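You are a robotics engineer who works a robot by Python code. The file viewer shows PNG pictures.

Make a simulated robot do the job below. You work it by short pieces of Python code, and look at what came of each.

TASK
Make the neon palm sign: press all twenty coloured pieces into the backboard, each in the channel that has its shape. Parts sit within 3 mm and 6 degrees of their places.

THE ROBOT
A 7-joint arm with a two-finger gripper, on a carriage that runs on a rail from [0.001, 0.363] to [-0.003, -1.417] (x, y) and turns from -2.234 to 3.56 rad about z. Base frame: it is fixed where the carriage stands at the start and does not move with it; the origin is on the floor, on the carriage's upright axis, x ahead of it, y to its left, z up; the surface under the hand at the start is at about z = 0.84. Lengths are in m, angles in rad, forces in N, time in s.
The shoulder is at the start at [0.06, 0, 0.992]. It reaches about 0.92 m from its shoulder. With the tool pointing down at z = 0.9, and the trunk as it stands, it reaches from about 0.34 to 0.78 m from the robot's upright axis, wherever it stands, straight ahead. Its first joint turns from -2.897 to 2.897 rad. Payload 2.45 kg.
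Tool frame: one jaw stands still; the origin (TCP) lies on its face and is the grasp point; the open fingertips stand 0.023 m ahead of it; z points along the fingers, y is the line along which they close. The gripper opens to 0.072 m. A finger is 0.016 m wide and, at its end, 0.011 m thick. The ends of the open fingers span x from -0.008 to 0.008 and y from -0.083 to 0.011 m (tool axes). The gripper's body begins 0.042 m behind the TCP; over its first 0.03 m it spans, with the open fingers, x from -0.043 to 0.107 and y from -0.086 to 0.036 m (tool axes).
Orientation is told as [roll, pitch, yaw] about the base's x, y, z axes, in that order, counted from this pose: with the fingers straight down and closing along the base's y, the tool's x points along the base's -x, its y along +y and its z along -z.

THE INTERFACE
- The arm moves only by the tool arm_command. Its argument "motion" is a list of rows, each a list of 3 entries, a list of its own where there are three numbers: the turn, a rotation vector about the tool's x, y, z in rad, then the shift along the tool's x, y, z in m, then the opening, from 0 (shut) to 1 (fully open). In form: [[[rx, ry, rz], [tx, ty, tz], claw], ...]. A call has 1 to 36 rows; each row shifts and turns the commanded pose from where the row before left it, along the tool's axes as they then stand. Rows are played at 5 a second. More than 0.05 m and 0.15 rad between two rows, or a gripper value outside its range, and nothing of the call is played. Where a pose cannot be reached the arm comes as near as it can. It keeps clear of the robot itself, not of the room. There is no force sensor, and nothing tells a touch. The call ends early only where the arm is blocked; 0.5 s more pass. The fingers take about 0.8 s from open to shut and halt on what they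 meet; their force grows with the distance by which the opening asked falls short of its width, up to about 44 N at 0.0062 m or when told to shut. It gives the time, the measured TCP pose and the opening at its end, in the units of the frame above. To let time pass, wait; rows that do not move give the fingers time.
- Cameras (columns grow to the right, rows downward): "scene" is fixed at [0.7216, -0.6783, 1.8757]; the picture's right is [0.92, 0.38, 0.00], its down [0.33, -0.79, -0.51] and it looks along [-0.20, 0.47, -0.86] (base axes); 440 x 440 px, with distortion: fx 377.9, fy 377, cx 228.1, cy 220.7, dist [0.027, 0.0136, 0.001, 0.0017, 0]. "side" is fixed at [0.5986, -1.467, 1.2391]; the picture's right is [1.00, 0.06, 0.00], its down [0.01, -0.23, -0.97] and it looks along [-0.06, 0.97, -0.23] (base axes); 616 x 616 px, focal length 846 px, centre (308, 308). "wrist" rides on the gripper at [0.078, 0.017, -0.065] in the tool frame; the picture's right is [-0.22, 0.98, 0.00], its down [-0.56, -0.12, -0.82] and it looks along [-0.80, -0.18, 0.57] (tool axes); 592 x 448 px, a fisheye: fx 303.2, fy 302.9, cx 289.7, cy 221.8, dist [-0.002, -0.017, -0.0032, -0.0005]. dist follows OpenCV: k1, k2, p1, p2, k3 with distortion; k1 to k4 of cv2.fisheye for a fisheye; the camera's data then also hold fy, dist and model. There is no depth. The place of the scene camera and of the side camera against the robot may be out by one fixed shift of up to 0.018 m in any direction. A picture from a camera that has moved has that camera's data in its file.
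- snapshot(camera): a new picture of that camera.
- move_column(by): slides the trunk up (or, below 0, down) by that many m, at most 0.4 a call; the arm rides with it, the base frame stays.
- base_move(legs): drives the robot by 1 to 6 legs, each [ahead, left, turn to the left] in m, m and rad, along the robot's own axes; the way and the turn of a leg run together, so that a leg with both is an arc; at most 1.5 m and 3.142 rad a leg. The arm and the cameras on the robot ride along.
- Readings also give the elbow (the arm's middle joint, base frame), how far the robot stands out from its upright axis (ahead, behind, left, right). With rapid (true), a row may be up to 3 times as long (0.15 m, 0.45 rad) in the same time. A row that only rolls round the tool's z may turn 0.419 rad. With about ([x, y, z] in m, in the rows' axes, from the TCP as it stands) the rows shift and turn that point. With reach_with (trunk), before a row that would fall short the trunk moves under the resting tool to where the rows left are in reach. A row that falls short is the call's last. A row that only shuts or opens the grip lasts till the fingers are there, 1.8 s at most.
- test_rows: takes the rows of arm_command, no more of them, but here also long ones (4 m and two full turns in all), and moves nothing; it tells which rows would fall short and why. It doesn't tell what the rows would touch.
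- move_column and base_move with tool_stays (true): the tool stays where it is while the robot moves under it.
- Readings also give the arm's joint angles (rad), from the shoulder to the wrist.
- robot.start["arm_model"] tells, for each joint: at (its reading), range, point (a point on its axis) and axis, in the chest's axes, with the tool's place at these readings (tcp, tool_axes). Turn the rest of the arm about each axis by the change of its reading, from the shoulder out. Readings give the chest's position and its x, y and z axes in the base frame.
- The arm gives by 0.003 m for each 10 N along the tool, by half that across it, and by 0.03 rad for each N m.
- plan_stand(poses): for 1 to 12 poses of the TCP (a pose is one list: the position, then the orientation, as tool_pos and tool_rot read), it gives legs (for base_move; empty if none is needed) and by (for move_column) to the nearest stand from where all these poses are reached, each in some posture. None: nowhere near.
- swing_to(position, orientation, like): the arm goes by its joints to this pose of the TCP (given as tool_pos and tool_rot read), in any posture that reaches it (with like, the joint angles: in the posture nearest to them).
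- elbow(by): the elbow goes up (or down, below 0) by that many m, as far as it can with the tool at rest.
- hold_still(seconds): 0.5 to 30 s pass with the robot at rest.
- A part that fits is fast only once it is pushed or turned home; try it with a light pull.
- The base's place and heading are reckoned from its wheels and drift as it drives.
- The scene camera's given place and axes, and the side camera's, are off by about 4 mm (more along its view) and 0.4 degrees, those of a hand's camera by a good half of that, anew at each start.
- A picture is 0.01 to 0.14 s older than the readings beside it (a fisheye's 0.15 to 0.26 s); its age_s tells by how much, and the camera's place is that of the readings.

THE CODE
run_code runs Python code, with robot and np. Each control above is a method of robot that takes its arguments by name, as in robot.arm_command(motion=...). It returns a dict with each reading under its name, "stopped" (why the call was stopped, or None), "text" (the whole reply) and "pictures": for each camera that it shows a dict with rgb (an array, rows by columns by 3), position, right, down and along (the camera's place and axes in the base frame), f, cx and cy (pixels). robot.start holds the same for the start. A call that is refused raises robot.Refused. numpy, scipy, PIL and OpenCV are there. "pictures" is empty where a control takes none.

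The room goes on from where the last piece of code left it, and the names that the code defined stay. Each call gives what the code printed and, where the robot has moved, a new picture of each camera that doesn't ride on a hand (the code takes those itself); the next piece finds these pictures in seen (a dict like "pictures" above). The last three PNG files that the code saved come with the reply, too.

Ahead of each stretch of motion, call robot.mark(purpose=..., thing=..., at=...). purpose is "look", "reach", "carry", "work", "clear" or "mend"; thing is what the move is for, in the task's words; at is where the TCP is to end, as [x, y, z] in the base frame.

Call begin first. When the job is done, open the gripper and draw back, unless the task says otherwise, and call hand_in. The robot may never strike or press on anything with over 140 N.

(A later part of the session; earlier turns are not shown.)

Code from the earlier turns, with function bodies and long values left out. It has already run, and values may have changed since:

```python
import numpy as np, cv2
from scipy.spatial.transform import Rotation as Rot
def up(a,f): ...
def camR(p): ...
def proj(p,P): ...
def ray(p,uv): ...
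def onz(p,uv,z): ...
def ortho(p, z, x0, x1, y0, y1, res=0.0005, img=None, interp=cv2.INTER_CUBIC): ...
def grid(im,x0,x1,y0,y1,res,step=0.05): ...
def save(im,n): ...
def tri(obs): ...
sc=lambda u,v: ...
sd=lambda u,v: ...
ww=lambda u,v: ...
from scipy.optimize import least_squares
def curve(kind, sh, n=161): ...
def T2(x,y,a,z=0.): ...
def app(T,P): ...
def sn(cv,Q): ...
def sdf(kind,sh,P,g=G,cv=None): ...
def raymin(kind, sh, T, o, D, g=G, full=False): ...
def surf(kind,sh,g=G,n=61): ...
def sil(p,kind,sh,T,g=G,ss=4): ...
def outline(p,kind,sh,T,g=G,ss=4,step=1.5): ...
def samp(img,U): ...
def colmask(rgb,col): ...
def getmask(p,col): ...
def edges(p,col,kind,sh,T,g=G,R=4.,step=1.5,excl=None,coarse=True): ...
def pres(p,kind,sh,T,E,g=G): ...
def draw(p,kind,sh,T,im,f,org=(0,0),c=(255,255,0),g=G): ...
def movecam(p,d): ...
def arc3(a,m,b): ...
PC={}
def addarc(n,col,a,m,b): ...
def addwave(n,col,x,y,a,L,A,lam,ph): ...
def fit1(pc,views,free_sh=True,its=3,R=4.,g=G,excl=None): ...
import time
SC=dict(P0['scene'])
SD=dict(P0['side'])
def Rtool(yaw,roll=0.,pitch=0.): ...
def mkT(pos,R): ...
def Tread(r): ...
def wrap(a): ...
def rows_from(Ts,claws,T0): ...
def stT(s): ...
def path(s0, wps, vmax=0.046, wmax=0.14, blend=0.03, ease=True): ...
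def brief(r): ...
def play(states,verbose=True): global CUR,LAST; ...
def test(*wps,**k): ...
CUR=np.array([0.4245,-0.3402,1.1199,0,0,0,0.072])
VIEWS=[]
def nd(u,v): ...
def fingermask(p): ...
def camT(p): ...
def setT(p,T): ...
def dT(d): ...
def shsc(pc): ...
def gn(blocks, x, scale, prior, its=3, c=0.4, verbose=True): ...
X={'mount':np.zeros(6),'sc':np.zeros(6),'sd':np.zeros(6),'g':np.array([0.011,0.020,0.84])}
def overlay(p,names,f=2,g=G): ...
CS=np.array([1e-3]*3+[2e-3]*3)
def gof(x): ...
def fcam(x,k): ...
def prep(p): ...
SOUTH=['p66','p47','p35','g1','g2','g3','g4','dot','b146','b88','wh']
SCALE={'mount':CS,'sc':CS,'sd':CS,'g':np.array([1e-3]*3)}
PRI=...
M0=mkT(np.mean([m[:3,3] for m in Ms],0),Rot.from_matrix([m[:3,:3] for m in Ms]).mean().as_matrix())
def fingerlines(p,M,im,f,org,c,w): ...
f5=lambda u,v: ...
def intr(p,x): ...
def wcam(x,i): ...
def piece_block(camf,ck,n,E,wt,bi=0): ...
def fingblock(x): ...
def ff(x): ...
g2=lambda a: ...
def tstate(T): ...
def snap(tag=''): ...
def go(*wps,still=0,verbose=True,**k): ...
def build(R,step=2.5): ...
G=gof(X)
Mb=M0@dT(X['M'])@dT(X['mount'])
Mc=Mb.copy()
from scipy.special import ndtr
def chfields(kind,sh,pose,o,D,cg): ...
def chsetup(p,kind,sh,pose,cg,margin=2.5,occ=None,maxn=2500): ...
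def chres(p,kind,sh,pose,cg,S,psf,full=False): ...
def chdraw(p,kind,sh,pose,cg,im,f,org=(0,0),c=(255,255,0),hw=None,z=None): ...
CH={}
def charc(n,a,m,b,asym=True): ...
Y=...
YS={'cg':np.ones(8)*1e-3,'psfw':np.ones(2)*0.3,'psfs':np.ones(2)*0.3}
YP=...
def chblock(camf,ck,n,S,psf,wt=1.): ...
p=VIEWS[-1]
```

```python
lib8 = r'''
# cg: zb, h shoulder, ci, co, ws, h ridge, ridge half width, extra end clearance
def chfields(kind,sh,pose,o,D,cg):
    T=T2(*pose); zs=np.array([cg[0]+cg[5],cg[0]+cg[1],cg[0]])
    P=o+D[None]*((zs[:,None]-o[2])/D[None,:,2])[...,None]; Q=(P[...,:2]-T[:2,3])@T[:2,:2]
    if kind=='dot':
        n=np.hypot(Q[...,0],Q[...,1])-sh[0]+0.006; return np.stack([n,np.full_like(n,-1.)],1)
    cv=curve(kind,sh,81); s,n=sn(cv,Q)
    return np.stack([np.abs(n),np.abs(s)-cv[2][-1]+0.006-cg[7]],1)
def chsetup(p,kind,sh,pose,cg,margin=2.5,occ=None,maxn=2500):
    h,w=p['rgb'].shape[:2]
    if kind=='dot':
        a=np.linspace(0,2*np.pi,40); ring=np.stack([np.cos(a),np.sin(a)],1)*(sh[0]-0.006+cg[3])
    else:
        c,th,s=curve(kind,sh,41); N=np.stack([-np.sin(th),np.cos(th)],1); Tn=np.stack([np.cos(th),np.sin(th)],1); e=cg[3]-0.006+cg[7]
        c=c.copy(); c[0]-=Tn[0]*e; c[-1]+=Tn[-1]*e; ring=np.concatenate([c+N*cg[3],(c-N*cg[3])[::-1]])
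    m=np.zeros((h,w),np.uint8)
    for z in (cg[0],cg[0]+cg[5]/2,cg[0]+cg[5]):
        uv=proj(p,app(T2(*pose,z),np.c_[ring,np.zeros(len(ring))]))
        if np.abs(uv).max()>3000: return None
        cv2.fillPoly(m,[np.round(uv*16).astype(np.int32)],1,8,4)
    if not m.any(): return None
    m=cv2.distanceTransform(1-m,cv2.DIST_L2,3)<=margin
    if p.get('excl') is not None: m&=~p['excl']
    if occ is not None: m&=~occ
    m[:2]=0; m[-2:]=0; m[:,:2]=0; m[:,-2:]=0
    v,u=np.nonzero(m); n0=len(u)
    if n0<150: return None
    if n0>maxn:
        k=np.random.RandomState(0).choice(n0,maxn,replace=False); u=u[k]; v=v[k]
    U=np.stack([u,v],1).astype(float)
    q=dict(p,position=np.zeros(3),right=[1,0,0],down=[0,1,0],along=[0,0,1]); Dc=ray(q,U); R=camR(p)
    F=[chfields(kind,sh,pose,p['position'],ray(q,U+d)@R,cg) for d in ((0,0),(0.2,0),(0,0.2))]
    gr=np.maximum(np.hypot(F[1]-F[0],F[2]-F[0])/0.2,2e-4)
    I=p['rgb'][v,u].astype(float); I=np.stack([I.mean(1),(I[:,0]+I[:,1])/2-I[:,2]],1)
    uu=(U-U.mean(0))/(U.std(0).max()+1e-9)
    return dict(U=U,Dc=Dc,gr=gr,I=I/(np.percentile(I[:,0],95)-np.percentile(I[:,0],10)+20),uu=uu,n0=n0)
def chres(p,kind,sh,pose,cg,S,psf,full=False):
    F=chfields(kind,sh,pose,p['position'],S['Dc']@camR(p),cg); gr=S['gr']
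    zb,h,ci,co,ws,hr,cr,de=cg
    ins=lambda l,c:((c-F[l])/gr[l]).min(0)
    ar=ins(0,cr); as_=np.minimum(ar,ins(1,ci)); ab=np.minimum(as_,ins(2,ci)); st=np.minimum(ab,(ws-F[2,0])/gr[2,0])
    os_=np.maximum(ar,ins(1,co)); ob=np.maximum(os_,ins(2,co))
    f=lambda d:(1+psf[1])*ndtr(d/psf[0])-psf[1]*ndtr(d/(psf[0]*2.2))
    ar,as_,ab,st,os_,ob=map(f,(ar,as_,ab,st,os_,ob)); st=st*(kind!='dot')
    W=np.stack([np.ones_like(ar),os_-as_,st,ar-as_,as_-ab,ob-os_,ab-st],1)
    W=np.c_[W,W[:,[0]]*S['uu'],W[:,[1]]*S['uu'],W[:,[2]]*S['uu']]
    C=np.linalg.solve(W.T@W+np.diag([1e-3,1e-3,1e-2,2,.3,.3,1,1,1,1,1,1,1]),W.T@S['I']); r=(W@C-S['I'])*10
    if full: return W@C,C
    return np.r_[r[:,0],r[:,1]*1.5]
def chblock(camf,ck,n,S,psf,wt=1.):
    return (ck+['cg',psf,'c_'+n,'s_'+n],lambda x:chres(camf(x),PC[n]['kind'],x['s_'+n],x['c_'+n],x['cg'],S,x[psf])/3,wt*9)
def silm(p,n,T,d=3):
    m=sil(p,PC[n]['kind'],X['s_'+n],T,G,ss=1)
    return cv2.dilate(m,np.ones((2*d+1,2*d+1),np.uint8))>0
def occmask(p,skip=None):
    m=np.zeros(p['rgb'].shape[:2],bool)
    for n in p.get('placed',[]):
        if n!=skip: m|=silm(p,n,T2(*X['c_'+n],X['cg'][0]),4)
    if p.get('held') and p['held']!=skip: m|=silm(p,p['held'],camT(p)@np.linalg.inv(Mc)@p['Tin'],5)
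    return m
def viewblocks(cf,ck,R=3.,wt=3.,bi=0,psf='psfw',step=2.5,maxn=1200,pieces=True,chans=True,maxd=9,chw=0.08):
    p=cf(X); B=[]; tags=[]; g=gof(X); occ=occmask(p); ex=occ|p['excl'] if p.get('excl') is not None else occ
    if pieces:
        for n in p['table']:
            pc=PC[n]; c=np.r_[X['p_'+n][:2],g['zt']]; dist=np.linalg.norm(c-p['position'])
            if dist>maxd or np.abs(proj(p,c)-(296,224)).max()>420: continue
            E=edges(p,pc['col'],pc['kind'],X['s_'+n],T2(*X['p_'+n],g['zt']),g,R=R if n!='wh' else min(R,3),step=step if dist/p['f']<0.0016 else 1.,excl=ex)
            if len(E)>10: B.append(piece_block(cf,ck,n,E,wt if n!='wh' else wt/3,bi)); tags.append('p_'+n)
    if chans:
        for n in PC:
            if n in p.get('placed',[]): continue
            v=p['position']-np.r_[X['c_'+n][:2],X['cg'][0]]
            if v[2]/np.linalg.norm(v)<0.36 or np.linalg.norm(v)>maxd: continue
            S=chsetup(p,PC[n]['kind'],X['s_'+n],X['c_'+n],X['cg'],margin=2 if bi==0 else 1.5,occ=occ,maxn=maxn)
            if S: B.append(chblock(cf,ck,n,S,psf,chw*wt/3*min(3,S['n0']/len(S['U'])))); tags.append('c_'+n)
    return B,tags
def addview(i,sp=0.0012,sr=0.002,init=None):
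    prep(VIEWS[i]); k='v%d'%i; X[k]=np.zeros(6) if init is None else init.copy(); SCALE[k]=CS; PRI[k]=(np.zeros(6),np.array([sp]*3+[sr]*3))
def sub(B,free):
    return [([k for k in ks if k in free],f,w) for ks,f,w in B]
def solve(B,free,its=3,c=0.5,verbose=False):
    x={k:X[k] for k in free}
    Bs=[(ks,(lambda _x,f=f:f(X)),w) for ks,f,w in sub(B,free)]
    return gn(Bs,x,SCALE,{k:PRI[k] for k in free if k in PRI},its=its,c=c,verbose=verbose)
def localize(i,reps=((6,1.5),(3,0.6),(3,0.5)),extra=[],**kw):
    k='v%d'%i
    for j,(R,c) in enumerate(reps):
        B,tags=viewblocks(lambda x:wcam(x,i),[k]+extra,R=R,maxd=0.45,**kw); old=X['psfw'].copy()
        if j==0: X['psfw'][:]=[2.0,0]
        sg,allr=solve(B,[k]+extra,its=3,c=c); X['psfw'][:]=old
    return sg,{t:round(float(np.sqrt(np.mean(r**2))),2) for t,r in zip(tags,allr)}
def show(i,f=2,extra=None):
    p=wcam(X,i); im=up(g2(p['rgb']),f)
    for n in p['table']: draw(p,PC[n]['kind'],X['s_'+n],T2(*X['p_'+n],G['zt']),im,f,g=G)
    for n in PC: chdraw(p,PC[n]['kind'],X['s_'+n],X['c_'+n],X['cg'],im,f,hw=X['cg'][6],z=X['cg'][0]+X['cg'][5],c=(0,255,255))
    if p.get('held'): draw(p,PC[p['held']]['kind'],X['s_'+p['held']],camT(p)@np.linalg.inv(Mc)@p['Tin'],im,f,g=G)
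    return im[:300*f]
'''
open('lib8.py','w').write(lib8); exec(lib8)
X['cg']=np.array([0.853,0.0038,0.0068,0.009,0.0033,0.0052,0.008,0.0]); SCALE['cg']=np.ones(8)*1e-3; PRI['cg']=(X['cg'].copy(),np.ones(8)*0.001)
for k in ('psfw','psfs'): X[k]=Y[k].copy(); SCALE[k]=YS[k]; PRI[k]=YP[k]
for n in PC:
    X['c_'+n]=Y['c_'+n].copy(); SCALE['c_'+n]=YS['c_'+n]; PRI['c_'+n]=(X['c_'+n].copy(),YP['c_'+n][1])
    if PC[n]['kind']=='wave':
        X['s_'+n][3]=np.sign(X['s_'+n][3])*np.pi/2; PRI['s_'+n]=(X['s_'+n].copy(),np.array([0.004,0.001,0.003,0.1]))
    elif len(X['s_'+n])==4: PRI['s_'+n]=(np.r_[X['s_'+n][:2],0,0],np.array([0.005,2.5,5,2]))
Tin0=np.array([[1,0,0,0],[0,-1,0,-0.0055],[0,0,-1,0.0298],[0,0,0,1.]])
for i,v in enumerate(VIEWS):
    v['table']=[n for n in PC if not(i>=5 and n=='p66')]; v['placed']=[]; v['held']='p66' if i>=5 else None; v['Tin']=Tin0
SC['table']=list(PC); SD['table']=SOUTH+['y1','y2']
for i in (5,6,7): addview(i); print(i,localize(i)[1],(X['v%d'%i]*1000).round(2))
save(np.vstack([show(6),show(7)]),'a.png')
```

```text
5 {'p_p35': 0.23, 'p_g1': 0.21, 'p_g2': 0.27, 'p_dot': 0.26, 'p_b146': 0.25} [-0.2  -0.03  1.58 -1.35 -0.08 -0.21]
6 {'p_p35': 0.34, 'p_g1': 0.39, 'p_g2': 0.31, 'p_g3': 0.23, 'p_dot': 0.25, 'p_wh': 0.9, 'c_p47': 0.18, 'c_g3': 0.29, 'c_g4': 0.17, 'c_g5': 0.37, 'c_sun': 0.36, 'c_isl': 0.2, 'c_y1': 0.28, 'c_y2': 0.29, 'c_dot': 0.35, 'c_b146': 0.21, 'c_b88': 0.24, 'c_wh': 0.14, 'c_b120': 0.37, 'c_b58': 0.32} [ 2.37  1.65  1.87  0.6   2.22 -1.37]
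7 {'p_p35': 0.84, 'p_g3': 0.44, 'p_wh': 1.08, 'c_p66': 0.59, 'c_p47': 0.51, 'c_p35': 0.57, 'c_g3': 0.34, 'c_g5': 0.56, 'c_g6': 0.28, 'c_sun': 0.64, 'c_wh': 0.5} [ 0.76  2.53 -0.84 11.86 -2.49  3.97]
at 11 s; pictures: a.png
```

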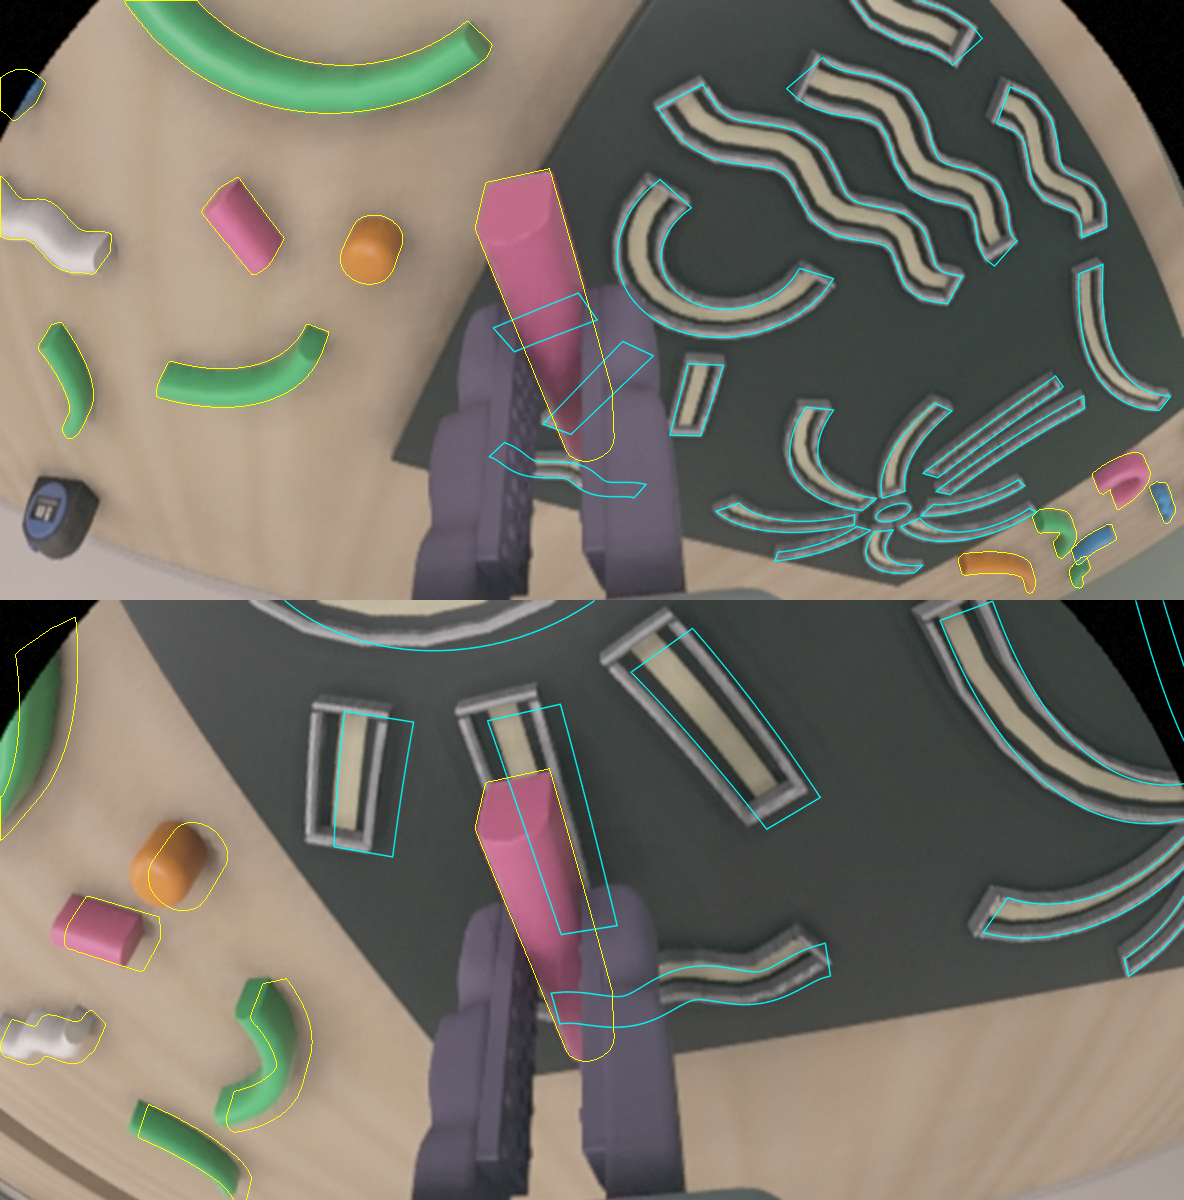

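```python
def fullBA(WV,reps=2,its=2,fixed=True,free=None,maxd=9):
    global G,Mb
    for rep in range(reps):
        B=[];tags=[]
        for i in WV:
            ck=['mount','v%d'%i]+(['st%d'%VIEWS[i]['stand']] if VIEWS[i]['stand'] else [])
            b_,t_=viewblocks(lambda x,i=i:wcam(x,i),ck,maxd=maxd); B+=b_; tags+=[(i,t) for t in t_]
        if fixed:
            b_,t_=viewblocks(lambda x:fcam(x,'sc'),['sc'],wt=0.7,bi=1,psf='psfs'); B+=b_; tags+=[('sc',t) for t in t_]
            b_,t_=viewblocks(lambda x:fcam(x,'sd'),['sd'],wt=1.5,bi=2,chans=False); B+=b_; tags+=[('sd',t) for t in t_]
        B.append((['M','mount','fing'],fingblock,6.)); tags.append(('f','fing'))
        fr=sorted({k for b_ in B for k in b_[0]}) if free is None else free
        sg,allr=solve(B,fr,its=its,c=0.5,verbose=True); G=gof(X)
    return sg,tags,allr
X['intr'][:]=0
for i in (0,3,4): PRI['v%d'%i]=(np.zeros(6),np.array([0.001]*3+[0.0017]*3))
t0=time.time(); sg,tags,allr=fullBA([0,1,3,4,5,6,7],reps=3); print(time.time()-t0)
for k in ['mount','M','fing','g','cg']+['v%d'%i for i in (0,1,3,4,5,6,7)]: print(k,(X[k]*1000).round(2),(sg[k]*1000).round(2))
print(X['psfw'],X['bias'],allr[-1].round(2))
for n in PC: print(n,X['c_'+n].round(4),X['s_'+n].round(4),X['p_'+n].round(4))
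print([(t,round(float(np.sqrt(np.mean(r**2))),2)) for t,r in zip(tags,allr) if t[0] in (6,7)])
save(np.vstack([show(6),show(7)]),'a.png')
```

```text
it 0 n 121100 med 0.103 step 4.2
it 1 n 121100 med 0.082 step 2.471
it 0 n 121244 med 0.075 step 1.38
it 1 n 121244 med 0.073 step 0.911
it 0 n 121669 med 0.072 step 0.899
it 1 n 121669 med 0.072 step 1.278
68.60647559165955
mount [-1.7   1.92 -5.54  2.37  5.72 -2.85] [0.32 0.34 0.4  0.75 0.78 0.74]
M [-0.8  -0.86 -0.35  0.65 -0.73  0.11] [0.31 0.33 0.37 0.98 0.97 0.96]
fing [ 7.02  0.83 22.22] [0.14 0.16 0.42]
g [ 11.81  20.1  839.13] [0.05 0.05 0.05]
cg [ 8.5301e+02  4.0200e+00  6.6200e+00  9.1400e+00  3.3500e+00  5.5300e+00
  8.4400e+00 -1.1000e-01] [0.11 0.05 0.02 0.03 0.02 0.06 0.05 0.08]
v0 [ 3.56  1.91 -3.1  -2.23  0.06 -0.59] [0.37 0.36 0.41 0.77 0.82 0.77]
v1 [-0.32  1.77 -0.45 -5.9  -1.1  -0.32] [0.33 0.35 0.4  0.75 0.79 0.75]
v3 [-1.2   0.57  0.44 -0.59  1.09  0.2 ] [0.33 0.35 0.41 0.77 0.83 0.78]
v4 [-0.43  0.49  1.35 -1.5  -0.55 -1.75] [0.33 0.35 0.41 0.8  0.86 0.81]
v5 [-0.62 -0.08  1.46 -2.3   0.57 -0.39] [0.33 0.35 0.42 0.82 0.93 0.82]
v6 [ 2.11  2.12  1.7  -0.45  3.96 -1.27] [0.33 0.35 0.4  0.76 0.78 0.74]
v7 [ 2.41  1.92 -0.15  6.91 -0.94  3.33] [0.35 0.36 0.41 0.9  0.94 0.81]
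[ 0.75222953 -0.01456491] [-0.1723104  -0.2674395  -0.13518807] [-0.16 -0.19  0.01 -0.03 -0.68 -1.39  1.35 -0.15 -0.3   0.11]
p66 [ 0.6345 -0.1836 -0.0658] [0.0629 0.    ] [ 0.404  -0.344  -1.6917]
p47 [ 0.6186 -0.138   0.4518] [0.0497 0.    ] [ 0.5134 -0.6333 -1.8696]
p35 [ 0.6079 -0.2209 -0.595 ] [0.0345 0.    ] [ 0.6175 -0.3528 -2.3298]
g1 [0.6448 0.1575 2.1447] [ 0.1427 13.2468  6.0116 -1.4653] [ 0.5504 -0.3487  1.6513]
g2 [0.705  0.1218 1.2423] [ 0.1165 11.9947  4.3622 -1.2338] [ 0.7215 -0.3398  2.2596]
g3 [ 0.6948 -0.0072  1.8346] [ 0.104  11.9563 -4.3804 -0.3972] [ 0.7822 -0.4647  3.0965]
g4 [5.966e-01 3.000e-04 5.961e-01] [ 0.0916  9.6185 -3.8712 -0.9727] [ 0.4669 -0.523  -0.8664]
g5 [ 0.6392 -0.0361  1.1128] [ 0.1312 10.6375 -4.1483  1.2782] [ 0.5883  0.3148 -1.7407]
g6 [0.7067 0.0485 2.686 ] [ 0.0661 15.2843 -1.1966 -0.4551] [0.4141 0.3125 1.687 ]
g7 [0.6062 0.1156 2.5011] [ 0.0779 14.0154  4.0963  0.1072] [0.6461 0.5207 1.13  ]
sun [ 0.5762 -0.1769  1.5729] [ 0.1278 27.4125] [ 0.4873  0.2863 -1.5761]
isl [0.4651 0.0673 1.576 ] [ 0.1956  5.0316  0.092  -0.1478] [ 0.6668  0.3472 -1.5666]
y1 [0.5472 0.0357 0.0318] [ 0.0976  3.1355 -0.7011 -0.8823] [0.4429 0.5094 1.6781]
y2 [ 0.5492  0.0675 -0.055 ] [ 0.1137  4.2215 -1.1606 -1.7042] [ 0.8071  0.3811 -1.855 ]
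dot [0.645  0.0583 0.    ] [0.0109] [ 0.6093 -0.2974 -0.    ]
b146 [ 0.5    -0.1563  1.5705] [ 0.1431  0.0046  0.0572 -1.5659] [ 0.4651 -0.3772  1.5203]
b88 [ 0.4274 -0.0937  1.5711] [ 0.0854  0.0046  0.0573 -1.5642] [ 0.5775 -0.516   1.5001]
wh [ 0.7033 -0.1628  1.5699] [0.085  0.0037 0.0439 1.59  ] [ 0.6513 -0.4697  1.3274]
b120 [ 0.4653 -0.1407  1.5703] [ 0.1147  0.0046  0.0574 -1.555 ] [0.4857 0.4425 1.5315]
b58 [ 0.4294 -0.1962  1.5705] [ 0.0576  0.0047  0.0587 -1.5827] [0.5902 0.4224 0.2339]
[((6, 'p_p35'), 0.28), ((6, 'p_g1'), 0.36), ((6, 'p_g2'), 0.22), ((6, 'p_g3'), 0.28), ((6, 'p_g5'), 0.29), ((6, 'p_g7'), 0.59), ((6, 'p_sun'), 0.49), ((6, 'p_isl'), 0.2), ((6, 'p_y2'), 0.23), ((6, 'p_dot'), 0.16), ((6, 'p_wh'), 0.81), ((6, 'p_b120'), 0.18), ((6, 'p_b58'), 0.25), ((6, 'c_p47'), 0.22), ((6, 'c_g3'), 0.28), ((6, 'c_g4'), 0.14), ((6, 'c_g5'), 0.19), ((6, 'c_g6'), 0.47), ((6, 'c_g7'), 0.24), ((6, 'c_sun'), 0.17), ((6, 'c_isl'), 0.15), ((6, 'c_y1'), 0.2), ((6, 'c_y2'), 0.29), ((6, 'c_dot'), 0.39), ((6, 'c_b146'), 0.17), ((6, 'c_b88'), 0.19), ((6, 'c_wh'), 0.17), ((6, 'c_b120'), 0.23), ((6, 'c_b58'), 0.26), ((7, 'p_p35'), 0.36), ((7, 'p_g3'), 0.33), ((7, 'p_wh'), 1.32), ((7, 'c_p66'), 0.58), ((7, 'c_p47'), 0.47), ((7, 'c_p35'), 0.56), ((7, 'c_g3'), 0.18), ((7, 'c_g5'), 0.3), ((7, 'c_g6'), 0.27), ((7, 'c_sun'), 0.61), ((7, 'c_wh'), 0.46)]
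at 11 s; pictures: a.png
```

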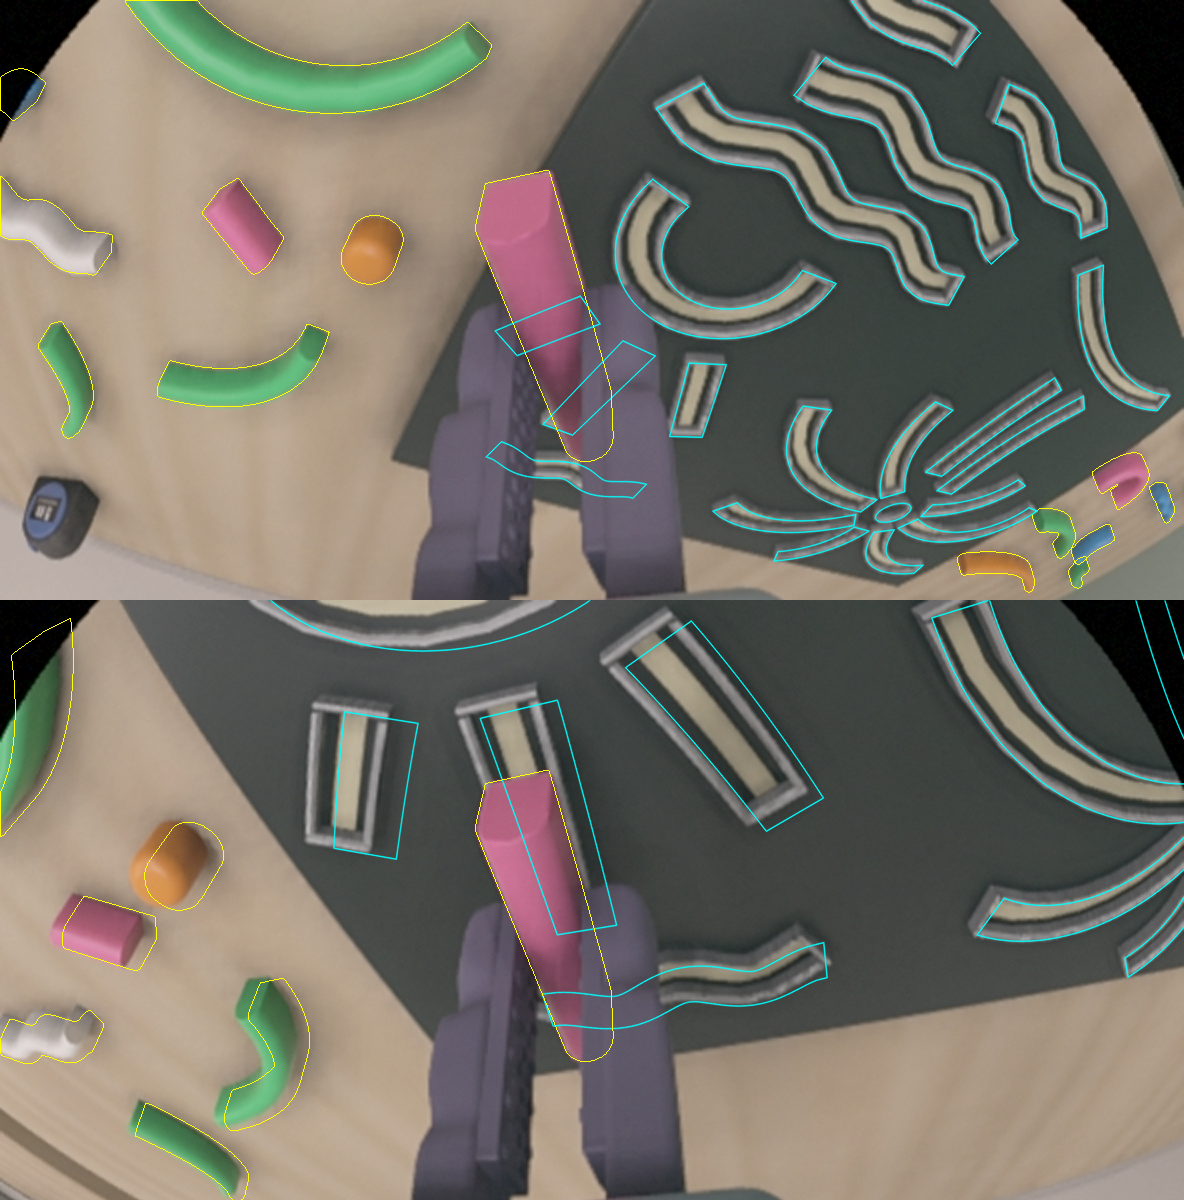

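```python
lib9 = r'''
def coarse(i,rng=0.014,st=0.001,dzs=(0,)):
    p=wcam(X,i); occ=occmask(p)|p['excl']; I=cv2.GaussianBlur(p['rgb'].astype(np.float32),(0,0),1.0)
    yel=(I[...,0]+I[...,1])/2-I[...,2]; strip=np.clip(yel/18,0,1)*(I[...,1]>I[...,0]*0.88)*(I[...,1]<I[...,0]*1.05)
    items=[]
    for n in PC:
        if PC[n]['kind']=='dot': c=np.zeros((6,2)); c2=None
        else:
            c,th,_=curve(PC[n]['kind'],X['s_'+n],25); N=np.stack([-np.sin(th),np.cos(th)],1); Tn=np.stack([np.cos(th),np.sin(th)],1)
            c2=np.concatenate([c+N*0.013,c-N*0.013,np.repeat([c[0]-Tn[0]*0.007,c[-1]+Tn[-1]*0.007],4,0)])
        L=lambda c,po,z:app(T2(*po,z),np.c_[c,np.zeros(len(c))])
        if n in p['placed']: items.append((L(c,X['c_'+n],X['cg'][0]+0.012),getmask(p,PC[n]['col'])[...,0],1,p['excl']))
        elif c2 is not None: items.append((L(c,X['c_'+n],X['cg'][0]),strip,1,occ))
        if n in p['table']: items.append((L(c,X['p_'+n],G['zt']+0.012),getmask(p,PC[n]['col'])[...,0],1,occ))
    d=np.arange(-rng,rng+1e-9,st); DD=np.stack(np.meshgrid(d,d,dzs),-1).reshape(-1,3); score=np.zeros(len(DD))
    for P,im,w,oc in items:
        uv=proj(p,P); ok=(uv[:,0]>10)&(uv[:,0]<582)&(uv[:,1]>10)&(uv[:,1]<290)&(np.linalg.norm(P-p['position'],axis=1)<0.4)
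        ok[ok]=~oc[uv[ok,1].astype(int),uv[ok,0].astype(int)]
        if not ok.any(): continue
        uv=proj(p,P[ok][None]-DD[:,None]); v=samp(cv2.GaussianBlur(np.where(oc,0.4,im).astype(np.float32),(0,0),3.)[...,None],uv)[...,0]; score+=w*v.sum(1)
    b=DD[score.argmax()]; X['v%d'%i][:3]+=camR(p)@b; return b
'''
open('lib9.py','w').write(lib9); exec(lib9)
X['v7'][:]=0; print(coarse(7)); PRI['v7']=(np.zeros(6),np.array([0.004]*3+[0.004]*3)); print(localize(7)[1],(X['v7']*1000).round(2))
save(show(7),'a.png')
for i in (0,3,4,5,6,7):
    Tt=camT(wcam(X,i))@np.linalg.inv(Mc); v=VIEWS[i]; print(i,((tstate(Tt)-v['cur'][:6])*1000).round(1),((tstate(Tread(v['read']))-v['cur'][:6])*1000).round(1),((tstate(camT(v)@np.linalg.inv(M0))-v['cur'][:6])*1000).round(1))
```

```text
[0.004 0.007 0.   ]
{'p_p35': 0.31, 'p_g2': 0.26, 'p_g3': 0.25, 'p_dot': 0.4, 'p_wh': 0.46, 'c_p66': 0.24, 'c_p47': 0.29, 'c_p35': 0.59, 'c_g3': 0.17, 'c_g5': 0.36, 'c_g6': 0.4, 'c_sun': 0.18, 'c_wh': 0.31} [ 8.08  1.11  2.44  1.47 -2.64 -4.53]
0 [ 1.8  4.2  4.6 -0.  -2.5 -3.8] [ 0.  0.  0. -2. -1.  0.] [ 0.4  0.3  0.3  0.1 -0.3 -1.1]
3 [ 1.1  4.1  1.  -2.9 -2.   0.6] [-1.3  1.8 -0.4 -3.   1.   1. ] [-0.2  1.9 -0.  -3.2 -1.3  1.9]
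4 [ 0.8  4.2  0.5 -4.3 -2.1  0.5] [-2.6  2.7  0.4 -5.   2.   1. ] [-0.2  1.   0.  -4.4  1.2  2.1]
5 [ 1.9  3.3  1.  -2.6 -2.1 -0.1] [-0.4  1.2  0.5 -5.   2.   1. ] [ 0.9  0.3  1.  -2.8 -0.3  2.7]
6 [ 5.3  5.8  4.3  4.  -2.   0.2] [ 1.   1.9  2.1 -1.   0.   2. ] [ 2.8  1.   2.7  0.5 -1.8  1.4]
7 [ 5.9  9.9  1.7  0.5 -5.5  0.4] [ 0.1  2.7  1.3  1.   1.  -1. ] [-0.6  3.1  1.5  0.5  0.6 -1.6]
at 11 s; pictures: a.png
```

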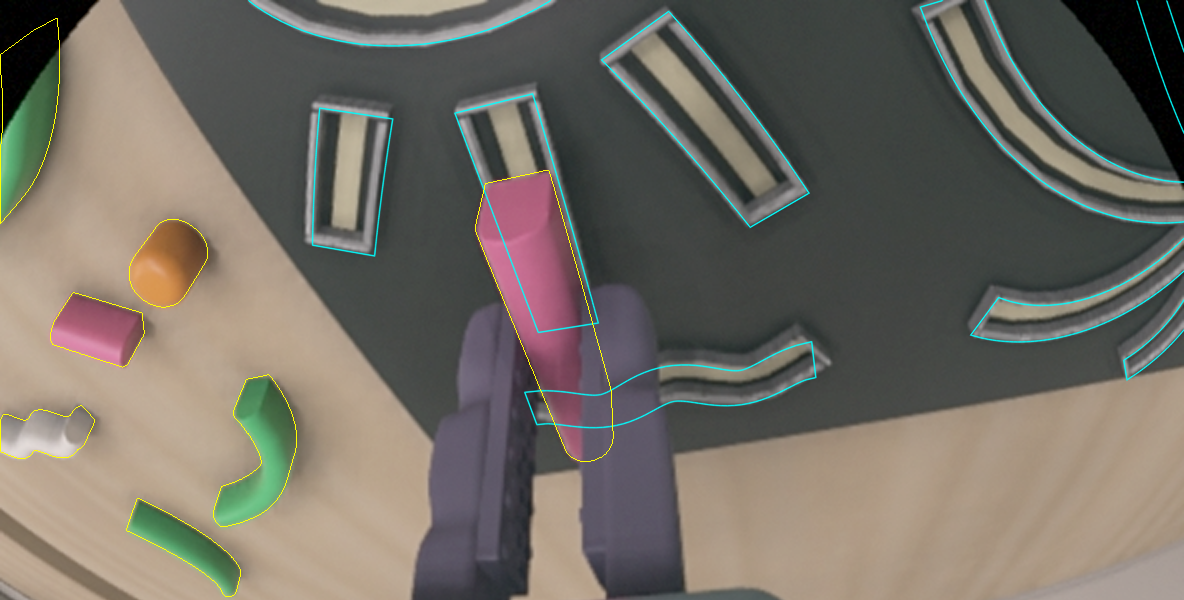

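```python
def loosen():
    for n in PC:
        for pre in ('p_','c_'):
            PRI[pre+n]=(X[pre+n].copy(),np.array([0.1,0.1,0.3 if n!='dot' else 0]))
        mu,sg_=PRI['s_'+n]; mu=mu.copy(); sg_=sg_.copy(); mu[:2]=X['s_'+n][:2]; sg_[0]=0.03
        if PC[n]['kind']=='wave': mu[2]=X['s_'+n][2]; sg_[2]=0.02
        PRI['s_'+n]=(mu,sg_)
    PRI['cg']=(X['cg'].copy(),np.r_[0.02,np.ones(7)*0.002])
X['c_p35'][:2]+=[-0.0015,-0.0015]
for i in (0,3,4,5,6,7): PRI['v%d'%i]=(np.zeros(6),np.array([0.001]*3+[0.002]*3))
PRI['mount']=(np.zeros(6),np.array([0.003]*3+[0.005]*3))
loosen(); t0=time.time(); sg,tags,allr=fullBA([0,1,3,4,5,6,7],reps=3); print(time.time()-t0)
def report(WV):
    for k in ['mount','M','fing','g','cg','sc','sd']+['v%d'%i for i in WV]: print(k,np.array2string(X[k]*1000,precision=2,suppress_small=True))
    print(X['psfw'],X['bias'],allr[-1].round(2))
np.set_printoptions(suppress=True,linewidth=200)
report((0,1,3,4,5,6,7))
print([(t,round(float(np.sqrt(np.mean(r**2))),2)) for t,r in zip(tags,allr) if t[0] in (7,)])
Mb=M0@dT(X['M'])@dT(X['mount']); o=least_squares(ff,np.r_[Mb[:3,3],0.007,0.0015],x_scale=1e-3); print(Mb[:3,3],o.x)
for i in (0,3,4,5,6,7):
    Tt=camT(wcam(X,i))@np.linalg.inv(Mb); v=VIEWS[i]; print(i,((tstate(Tt)-v['cur'][:6])*1000).round(1))
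save(show(7),'a.png')
```

```text
it 0 n 122046 med 0.066 step 3.033
it 1 n 122046 med 0.064 step 0.887
it 0 n 120550 med 0.064 step 0.731
it 1 n 120550 med 0.064 step 1.085
it 0 n 120053 med 0.064 step 0.749
it 1 n 120053 med 0.064 step 0.84
66.94447565078735
mount [-1.11  1.96 -5.22  1.17  5.2  -4.21]
M [-1.22 -1.01 -0.49  0.8  -1.11  0.15]
fing [ 6.98  0.81 22.13]
g [ 11.8   20.04 839.32]
cg [853.46   3.92   6.65   8.87   3.24   5.16   8.79  -0.09]
sc [ 1.44  6.73 -4.32  4.8  -2.51 -0.1 ]
sd [ 3.66 10.69 -1.44  0.1   1.04 -2.4 ]
v0 [ 3.22  2.03 -3.53 -1.42  0.33  0.72]
v1 [-0.66  1.72 -0.76 -5.68 -1.19  0.6 ]
v3 [-1.91  0.51  0.15 -0.33  1.5   1.25]
v4 [-1.07  0.51  1.22 -0.74 -0.87 -1.19]
v5 [-1.28 -0.03  1.44 -1.47 -0.02  0.36]
v6 [ 1.68  2.27  1.29  0.09  4.13 -0.24]
v7 [ 6.95  1.05  1.96  0.84  0.31 -2.13]
[0.76600969 0.10071697] [-0.15855689 -0.21948472 -0.0996988 ] [-0.29 -0.1  -0.12 -0.12 -0.87 -1.57  1.23 -0.15 -0.45  0.01]
[((7, 'p_p35'), 0.29), ((7, 'p_g2'), 0.25), ((7, 'p_g3'), 0.17), ((7, 'p_dot'), 0.18), ((7, 'p_wh'), 0.39), ((7, 'c_p66'), 0.19), ((7, 'c_p47'), 0.19), ((7, 'c_p35'), 0.2), ((7, 'c_g3'), 0.14), ((7, 'c_g5'), 0.18), ((7, 'c_g6'), 0.26), ((7, 'c_sun'), 0.17), ((7, 'c_wh'), 0.24)]
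[ 0.08145767  0.01673979 -0.06735689] [ 0.0824288   0.01708341 -0.06720603  0.00735861  0.00112873]
0 [ 0.8  4.9  4.7  0.9  0.5 -3.5]
3 [ 0.6  3.1  0.9 -1.7  0.8  0.3]
4 [ 0.4  3.3  0.4 -3.5 -0.   0.8]
5 [ 1.6  2.5  0.9 -2.  -0.   0.4]
6 [4.2 5.6 4.4 5.  0.7 0.2]
7 [ 4.7 10.2  1.8  3.  -0.4 -1.3]
at 11 s; pictures: a.png
```

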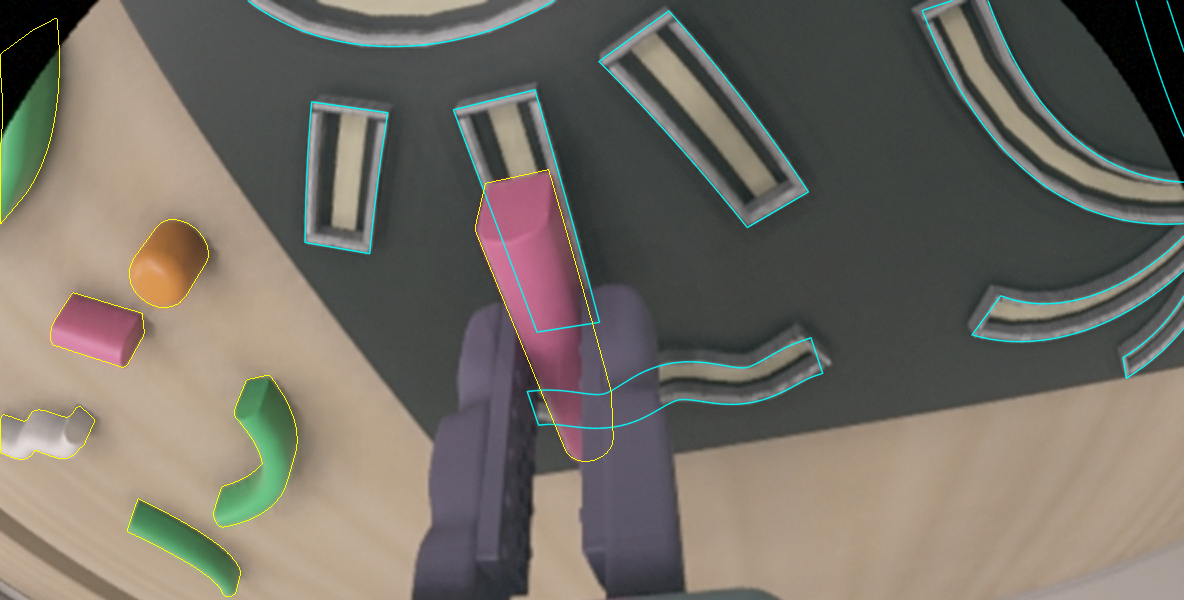

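```python
def gaugefit(WV,src='given',verbose=True):
    c0=np.array([0.55,-0.2,0.84]); Tm=[camT(wcam(X,i)) for i in WV]
    Tg=[camT(VIEWS[i]) if src=='given' else (stT(VIEWS[i]['cur'])@M0 if src=='cur' else Tread(VIEWS[i]['read'])@M0) for i in WV]
    def mp(x,T):
        Rz=T2(0,0,x[4])[:3,:3]; return mkT(c0+x[1:4]+(1+x[0])*Rz@(T[:3,3]-c0),Rz@T[:3,:3])
    def f(x):
        r=[]
        for A,B in zip(Tm,Tg):
            D=np.linalg.inv(B@dT(x[5:11]))@mp(x,A); r+=[D[:3,3]/0.0007,Rot.from_matrix(D[:3,:3]).as_rotvec()/0.002]
        return np.concatenate(r+[x[5:8]/0.004,x[8:11]/0.006])
    o=least_squares(f,np.zeros(11),x_scale=1e-3)
    if verbose: print(src,(o.x*1000).round(2)); print((o.fun[:-6].reshape(-1,6)*[0.7,0.7,0.7,2,2,2]).round(1))
    return o.x,mp,c0
for src in ('given','cur','read'): gaugefit([0,3,4,5,6,7],src)
```

```text
given [-17.82  -4.57  -5.75  -2.18   0.79  -1.92  -2.56  -3.59   0.65   6.63  -4.78]
[[ 0.1 -0.4 -0.3 -0.9 -0.4  0.8]
 [-0.5 -0.1 -0.2  0.2  0.7  1.4]
 [ 0.2  0.6  0.  -0.2 -1.6 -1.1]
 [ 0.   0.   0.3 -0.9 -0.8  0.5]
 [ 0.  -0.4 -0.7  0.6  3.4 -0.1]
 [ 0.1  0.2  0.8  1.4 -0.5 -2. ]]
cur [-20.56  -4.13  -7.72  -2.66  -3.94  -1.82  -2.03  -2.91   1.48   1.28  -1.63]
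[[-0.2 -1.4  0.4 -2.9  1.1  0.3]
 [ 0.6 -0.5  0.6  1.  -1.4  1.4]
 [ 0.9 -0.1  0.1  1.3 -3.4  1.6]
 [-0.5  0.  -0.5  0.8 -2.1  0.9]
 [-1.6  2.1 -0.2  0.8  4.  -2.5]
 [ 0.8 -0.1 -0.5 -0.9  2.  -2. ]]
read [-17.84  -5.64  -6.38  -2.4   -0.6   -2.62  -3.08  -4.4    0.67   5.61  -5.47]
[[ 0.4 -0.4 -0.2 -1.8  1.7  1.9]
 [ 0.6  0.4  0.2  0.6 -1.   1. ]
 [-0.7 -0.2 -0.1  0.7 -1.8 -0.8]
 [ 0.4  0.2 -0.1  0.3 -0.6 -1.5]
 [-0.8  0.3 -0.2 -0.3  3.5 -0.8]
 [ 0.1 -0.3  0.3  0.7 -1.1 -0.4]]
at 11 s; pictures: none, as the robot has not moved
```

```python
def applygauge(x,mp,c0,allv):
    global G
    sc_=1+x[0]; Tw={i:mp(x,camT(wcam(X,i))) for i in allv}; Tf={k:mp(x,camT(fcam(X,k))) for k in ('sc','sd')}
    for n in PC:
        for pre in ('p_','c_'):
            T=mp(x,T2(*X[pre+n],0.84)); X[pre+n][:2]=T[:2,3]; X[pre+n][2]+=x[4]*(n!='dot')
        sh=X['s_'+n]; k=PC[n]['kind']
        if k=='arc': sh[0]*=sc_; sh[1:]/=sc_
        elif k=='wave': sh[:3]*=sc_
        else: sh[0]=sh[0]*sc_
    zf=lambda z:c0[2]+x[3]+sc_*(z-c0[2])
    X['g'][:2]*=sc_; X['g'][2]=zf(X['g'][2]); X['cg'][0]=zf(X['cg'][0]); X['cg'][1:]*=sc_; X['cg'][7]+=0.006*(1-sc_)
    X['mount'][:]=x[5:11]
    d6=lambda D:np.r_[D[:3,3],Rot.from_matrix(D[:3,:3]).as_rotvec()]
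    for i,T in Tw.items():
        X['v%d'%i][:]=0; X['v%d'%i][:]=d6(np.linalg.inv(camT(wcam(X,i)))@T)
    for k,T in Tf.items(): X[k][:]=0; X[k][:]=d6(np.linalg.inv(camT(fcam(X,k)))@T)
    G=gof(X); PRI['g']=(X['g'].copy(),PRI['g'][1]); loosen()
x_,mp,c0=gaugefit([0,3,4,5,6,7]); applygauge(x_,mp,c0,[0,1,3,4,5,6,7])
print(X['g'],X['cg'],X['sc'],X['sd'])
Mb=M0@dT(X['mount']); print(Mb[:3,3])
# moving finger's near face, flattened, at each opening
Mt=Mb.copy(); Mt[:3,3]=Mc[:3,3]; tiles=[]; ws_=[]
for i in (0,3,4,5,7):
    v=VIEWS[i]; w=v['read']['grip_width']; q=setT(v,Mt); ys=np.arange(-0.016,0.006,0.0001); zs=np.arange(0.028,-0.02,-0.0001)
    Yy,Zz=np.meshgrid(ys,zs); uv=proj(q,np.stack([np.full_like(Yy,0.00736),Yy-w,Zz],-1)).astype(np.float32)
    t=cv2.remap(v['rgb'],uv[...,0],uv[...,1],cv2.INTER_CUBIC); t=np.clip(t*(110/np.median(t[200:400,100:140])),0,255).astype(np.uint8)
    t[50,::4]=(255,255,0); t[::4,160]=(255,255,0); tiles.append(t); ws_.append(w)
print(ws_); save(up(np.hstack(tiles),1.6),'a.png')
```

```text
given [-17.82  -4.57  -5.75  -2.18   0.79  -1.92  -2.56  -3.59   0.65   6.63  -4.78]
[[ 0.1 -0.4 -0.3 -0.9 -0.4  0.8]
 [-0.5 -0.1 -0.2  0.2  0.7  1.4]
 [ 0.2  0.6  0.  -0.2 -1.6 -1.1]
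 [ 0.   0.   0.3 -0.9 -0.8  0.5]
 [ 0.  -0.4 -0.7  0.6  3.4 -0.1]
 [ 0.1  0.2  0.8  1.4 -0.5 -2. ]]
[0.01158524 0.01968116 0.83715039] [0.85103519 0.00385149 0.00653442 0.00871382 0.00318092 0.00506623 0.00863665 0.00001509] [-0.00417259  0.01250668  0.01627632  0.00480321 -0.00291793 -0.00077652] [ 0.00023966  0.01561163  0.01739031  0.00010203  0.00026402 -0.00258643]
[ 0.08163833  0.0171975  -0.06327281]
[0.0718, 0.0308, 0.0237, 0.0107, 0.0107]
at 11 s; pictures: a.png
```

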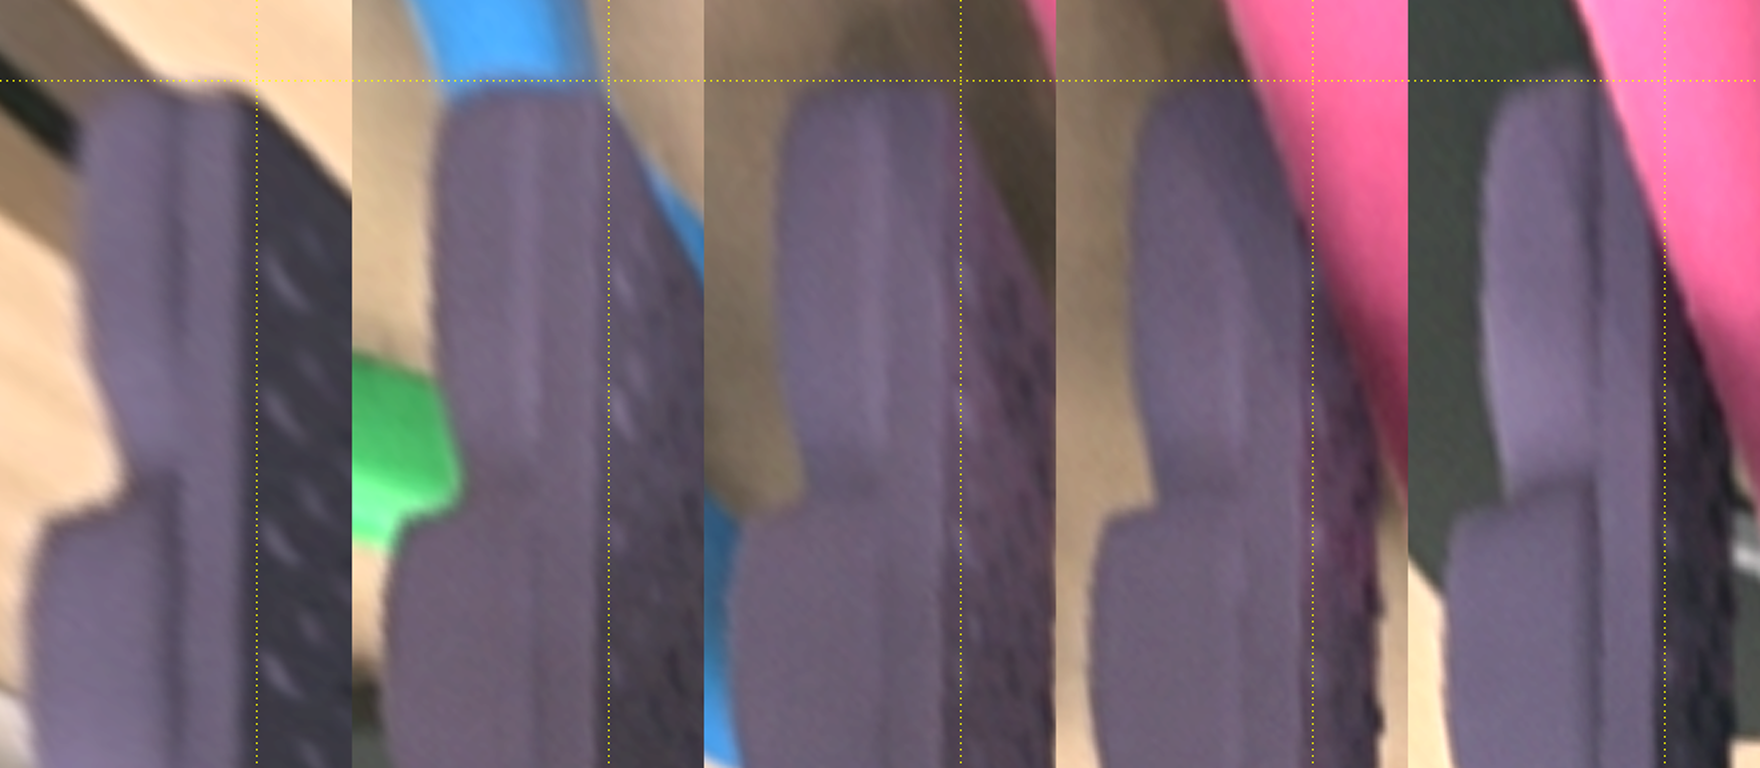

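```python
Mc=Mb.copy(); Mc[:3,3]=[0.0820,0.0171,-0.0668]
D=np.linalg.inv(M0)@Mc; xx=np.zeros(11); xx[3]=0.0035; xx[5:8]=D[:3,3]; xx[8:]=X['mount'][3:]
applygauge(xx,mp,c0,[0,1,3,4,5,6,7]); X['M'][:]=0
lib10 = r'''
FLIP=np.diag([1.,-1,-1,1])
def toolmap(i): return camT(wcam(X,i))@np.linalg.inv(Mc)
def TinOf(d,flip):
    # piece frame in the tool frame: d = x,y,z, turn about z, tilt about x, tilt about y
    return mkT(d[:3],Rot.from_rotvec([d[4],d[5],0]).as_matrix()@Rot.from_rotvec([0,0,d[3]]).as_matrix()@np.diag([1.,-1,-1])@Rot.from_rotvec([0,0,np.pi*flip]).as_matrix())
def inhand(i,n,d0,flip,sig=(0.003,0.001,0.0004,0.03,0.005,0.005),mu=None,Rs=(6,3,3),extra_excl=None):
    p=setT(VIEWS[i],Mc); prep(p); pc=PC[n]; x={'d':np.array(d0,float)}; mu=np.array(d0 if mu is None else mu,float)
    p=setT(p,T2(0,0,0)@FLIP@Mc)
    ex=p['excl'] if extra_excl is None else p['excl']|extra_excl
    for R in Rs:
        E=edges(p,pc['col'],pc['kind'],X['s_'+n],FLIP@TinOf(x['d'],flip),G,R=R,step=1.5,excl=ex)
        f=lambda x:pres(p,pc['kind'],X['s_'+n],FLIP@TinOf(x['d'],flip),E,G)-X['bias'][0]
        sg,allr=gn([(['d'],f,2.)],x,{'d':np.array([1e-3]*3+[0.01]*3)},{'d':(mu,np.array(sig))},its=3,c=0.4 if R<4 else 1.2,verbose=False)
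    return x['d'],sg['d'],(len(E),round(float(np.sqrt(np.mean(allr[0]**2))),2)),E
'''
open('lib10.py','w').write(lib10); exec(lib10)
print(localize(7,reps=((3,0.5),(3,0.5)))[1])
for i in (0,3,4,5,6,7): print(i,((tstate(toolmap(i))-VIEWS[i]['cur'][:6])*1000).round(1))
hz=toolmap(5)[2,3]-G['zt']; print('TCP above the piece bottom',hz,G['zt'],X['cg'][0])
for i in (5,6,7):
    d,sg_,q,E=inhand(i,'p66',[0,-0.0054,hz,0,0,0],0); print(i,(d*1000).round(2),(sg_*1000).round(2),q)
d2,sg_,q,E=inhand(7,'p66',[0,-0.0054,hz,0,0,0],0,sig=(0.003,0.002,0.003,0.03,0.02,0.02)); print('free',(d2*1000).round(2),(sg_*1000).round(2),q)
VIEWS[7]['Tin']=TinOf(d,0)
Tp=toolmap(7)@TinOf(d,0); print('piece in map',Tp.round(4),X['c_p66'])
save(show(7,3)[:,300:1400],'a.png')
```

```text
{'p_p35': 0.13, 'p_g2': 0.24, 'p_g3': 0.15, 'p_dot': 0.19, 'p_wh': 0.42, 'c_p66': 0.19, 'c_p47': 0.18, 'c_p35': 0.2, 'c_g3': 0.14, 'c_g5': 0.18, 'c_g6': 0.26, 'c_sun': 0.17, 'c_wh': 0.24}
0 [ 0.4  0.6  0.2 -0.8 -0.  -2.1]
3 [ 0.   1.9 -0.  -3.4  0.3  1.8]
4 [-0.1  1.7  0.5 -5.2 -0.6  2.3]
5 [ 1.   1.   0.9 -3.7 -0.6  1.8]
6 [2.1 1.2 2.7 3.3 0.1 1.6]
7 [ 0.4  3.   1.1  1.2 -1.1  0.2]
TCP above the piece bottom 0.028946098055527725 0.840650389557046 0.8545351894958981
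5 [  0.37  -4.61  28.46 -10.68  -5.33   0.23] [0.16 0.08 0.25 2.16 4.05 2.9 ] (107, 0.35)
6 [  0.57  -4.27  28.4  -14.35  -6.42   0.82] [0.15 0.09 0.24 2.69 4.16 2.75] (106, 0.4)
7 [ 0.62 -4.7  28.32 -2.25 -6.83  1.05] [0.15 0.11 0.24 2.97 4.11 2.76] (97, 0.41)
free [  1.03  -4.39  27.51  -3.54 -12.89  -0.54] [0.22 0.11 0.37 2.52 7.08 3.83] (101, 0.33)
piece in map [[-0.9978 -0.0666  0.0008  0.6329]
 [ 0.0665 -0.9978 -0.0058 -0.1847]
 [ 0.0012 -0.0057  1.      0.8828]
 [ 0.      0.      0.      1.    ]] [ 0.62801953 -0.18958861 -0.06832877]
at 11 s; pictures: a.png
```

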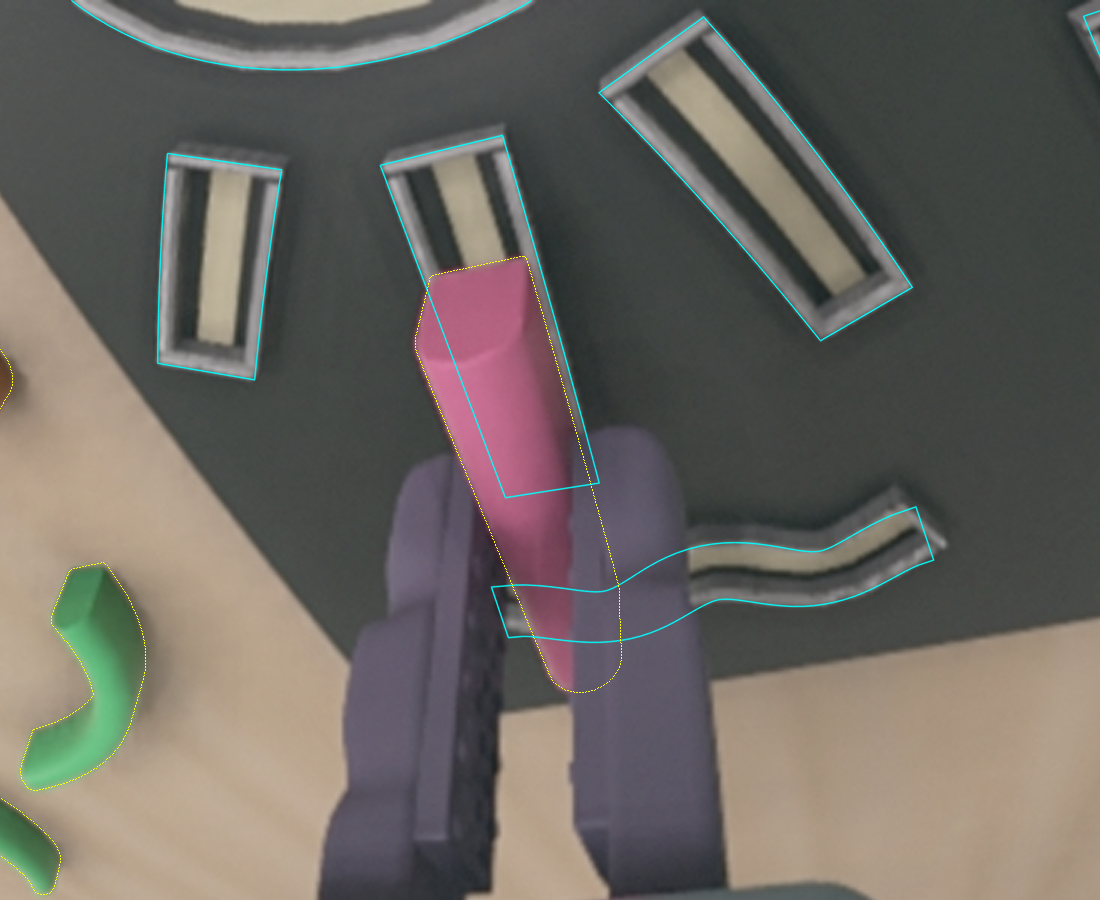

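```python
ims=[]
for i in (4,5,7):
    d,sg_,q,E=inhand(i,'p66',[0,-0.0054 if i>4 else -0.0078,hz,0,0,0],0)
    p=setT(VIEWS[i],FLIP@Mc); r=pres(p,'arc',X['s_p66'],FLIP@TinOf(d,0),E,G)
    im=up(g2(p['rgb'][75:240,220:310]),7); draw(p,'arc',X['s_p66'],FLIP@TinOf(d,0),im,7,(220,75),g=G)
    for k,(e,rr) in enumerate(zip(E,r)):
        u=tuple(np.round(((e-(220,75))+0.5)*7-0.5).astype(int)); cv2.circle(im,u,2,(0,255,255),-1)
        if k%3==0: cv2.putText(im,'%.1f'%rr,(u[0]+5,u[1]),0,0.45,(255,255,255),1)
    ims.append(im); print((d*1000).round(2),q)
save(np.hstack(ims),'a.png')
```

```text
[ 0.9  -7.45 28.34 -8.06 -7.05  1.62] (136, 0.22)
[  0.37  -4.61  28.46 -10.68  -5.33   0.23] (107, 0.35)
[ 0.62 -4.7  28.32 -2.25 -6.83  1.05] (97, 0.41)
at 11 s; pictures: a.png
```

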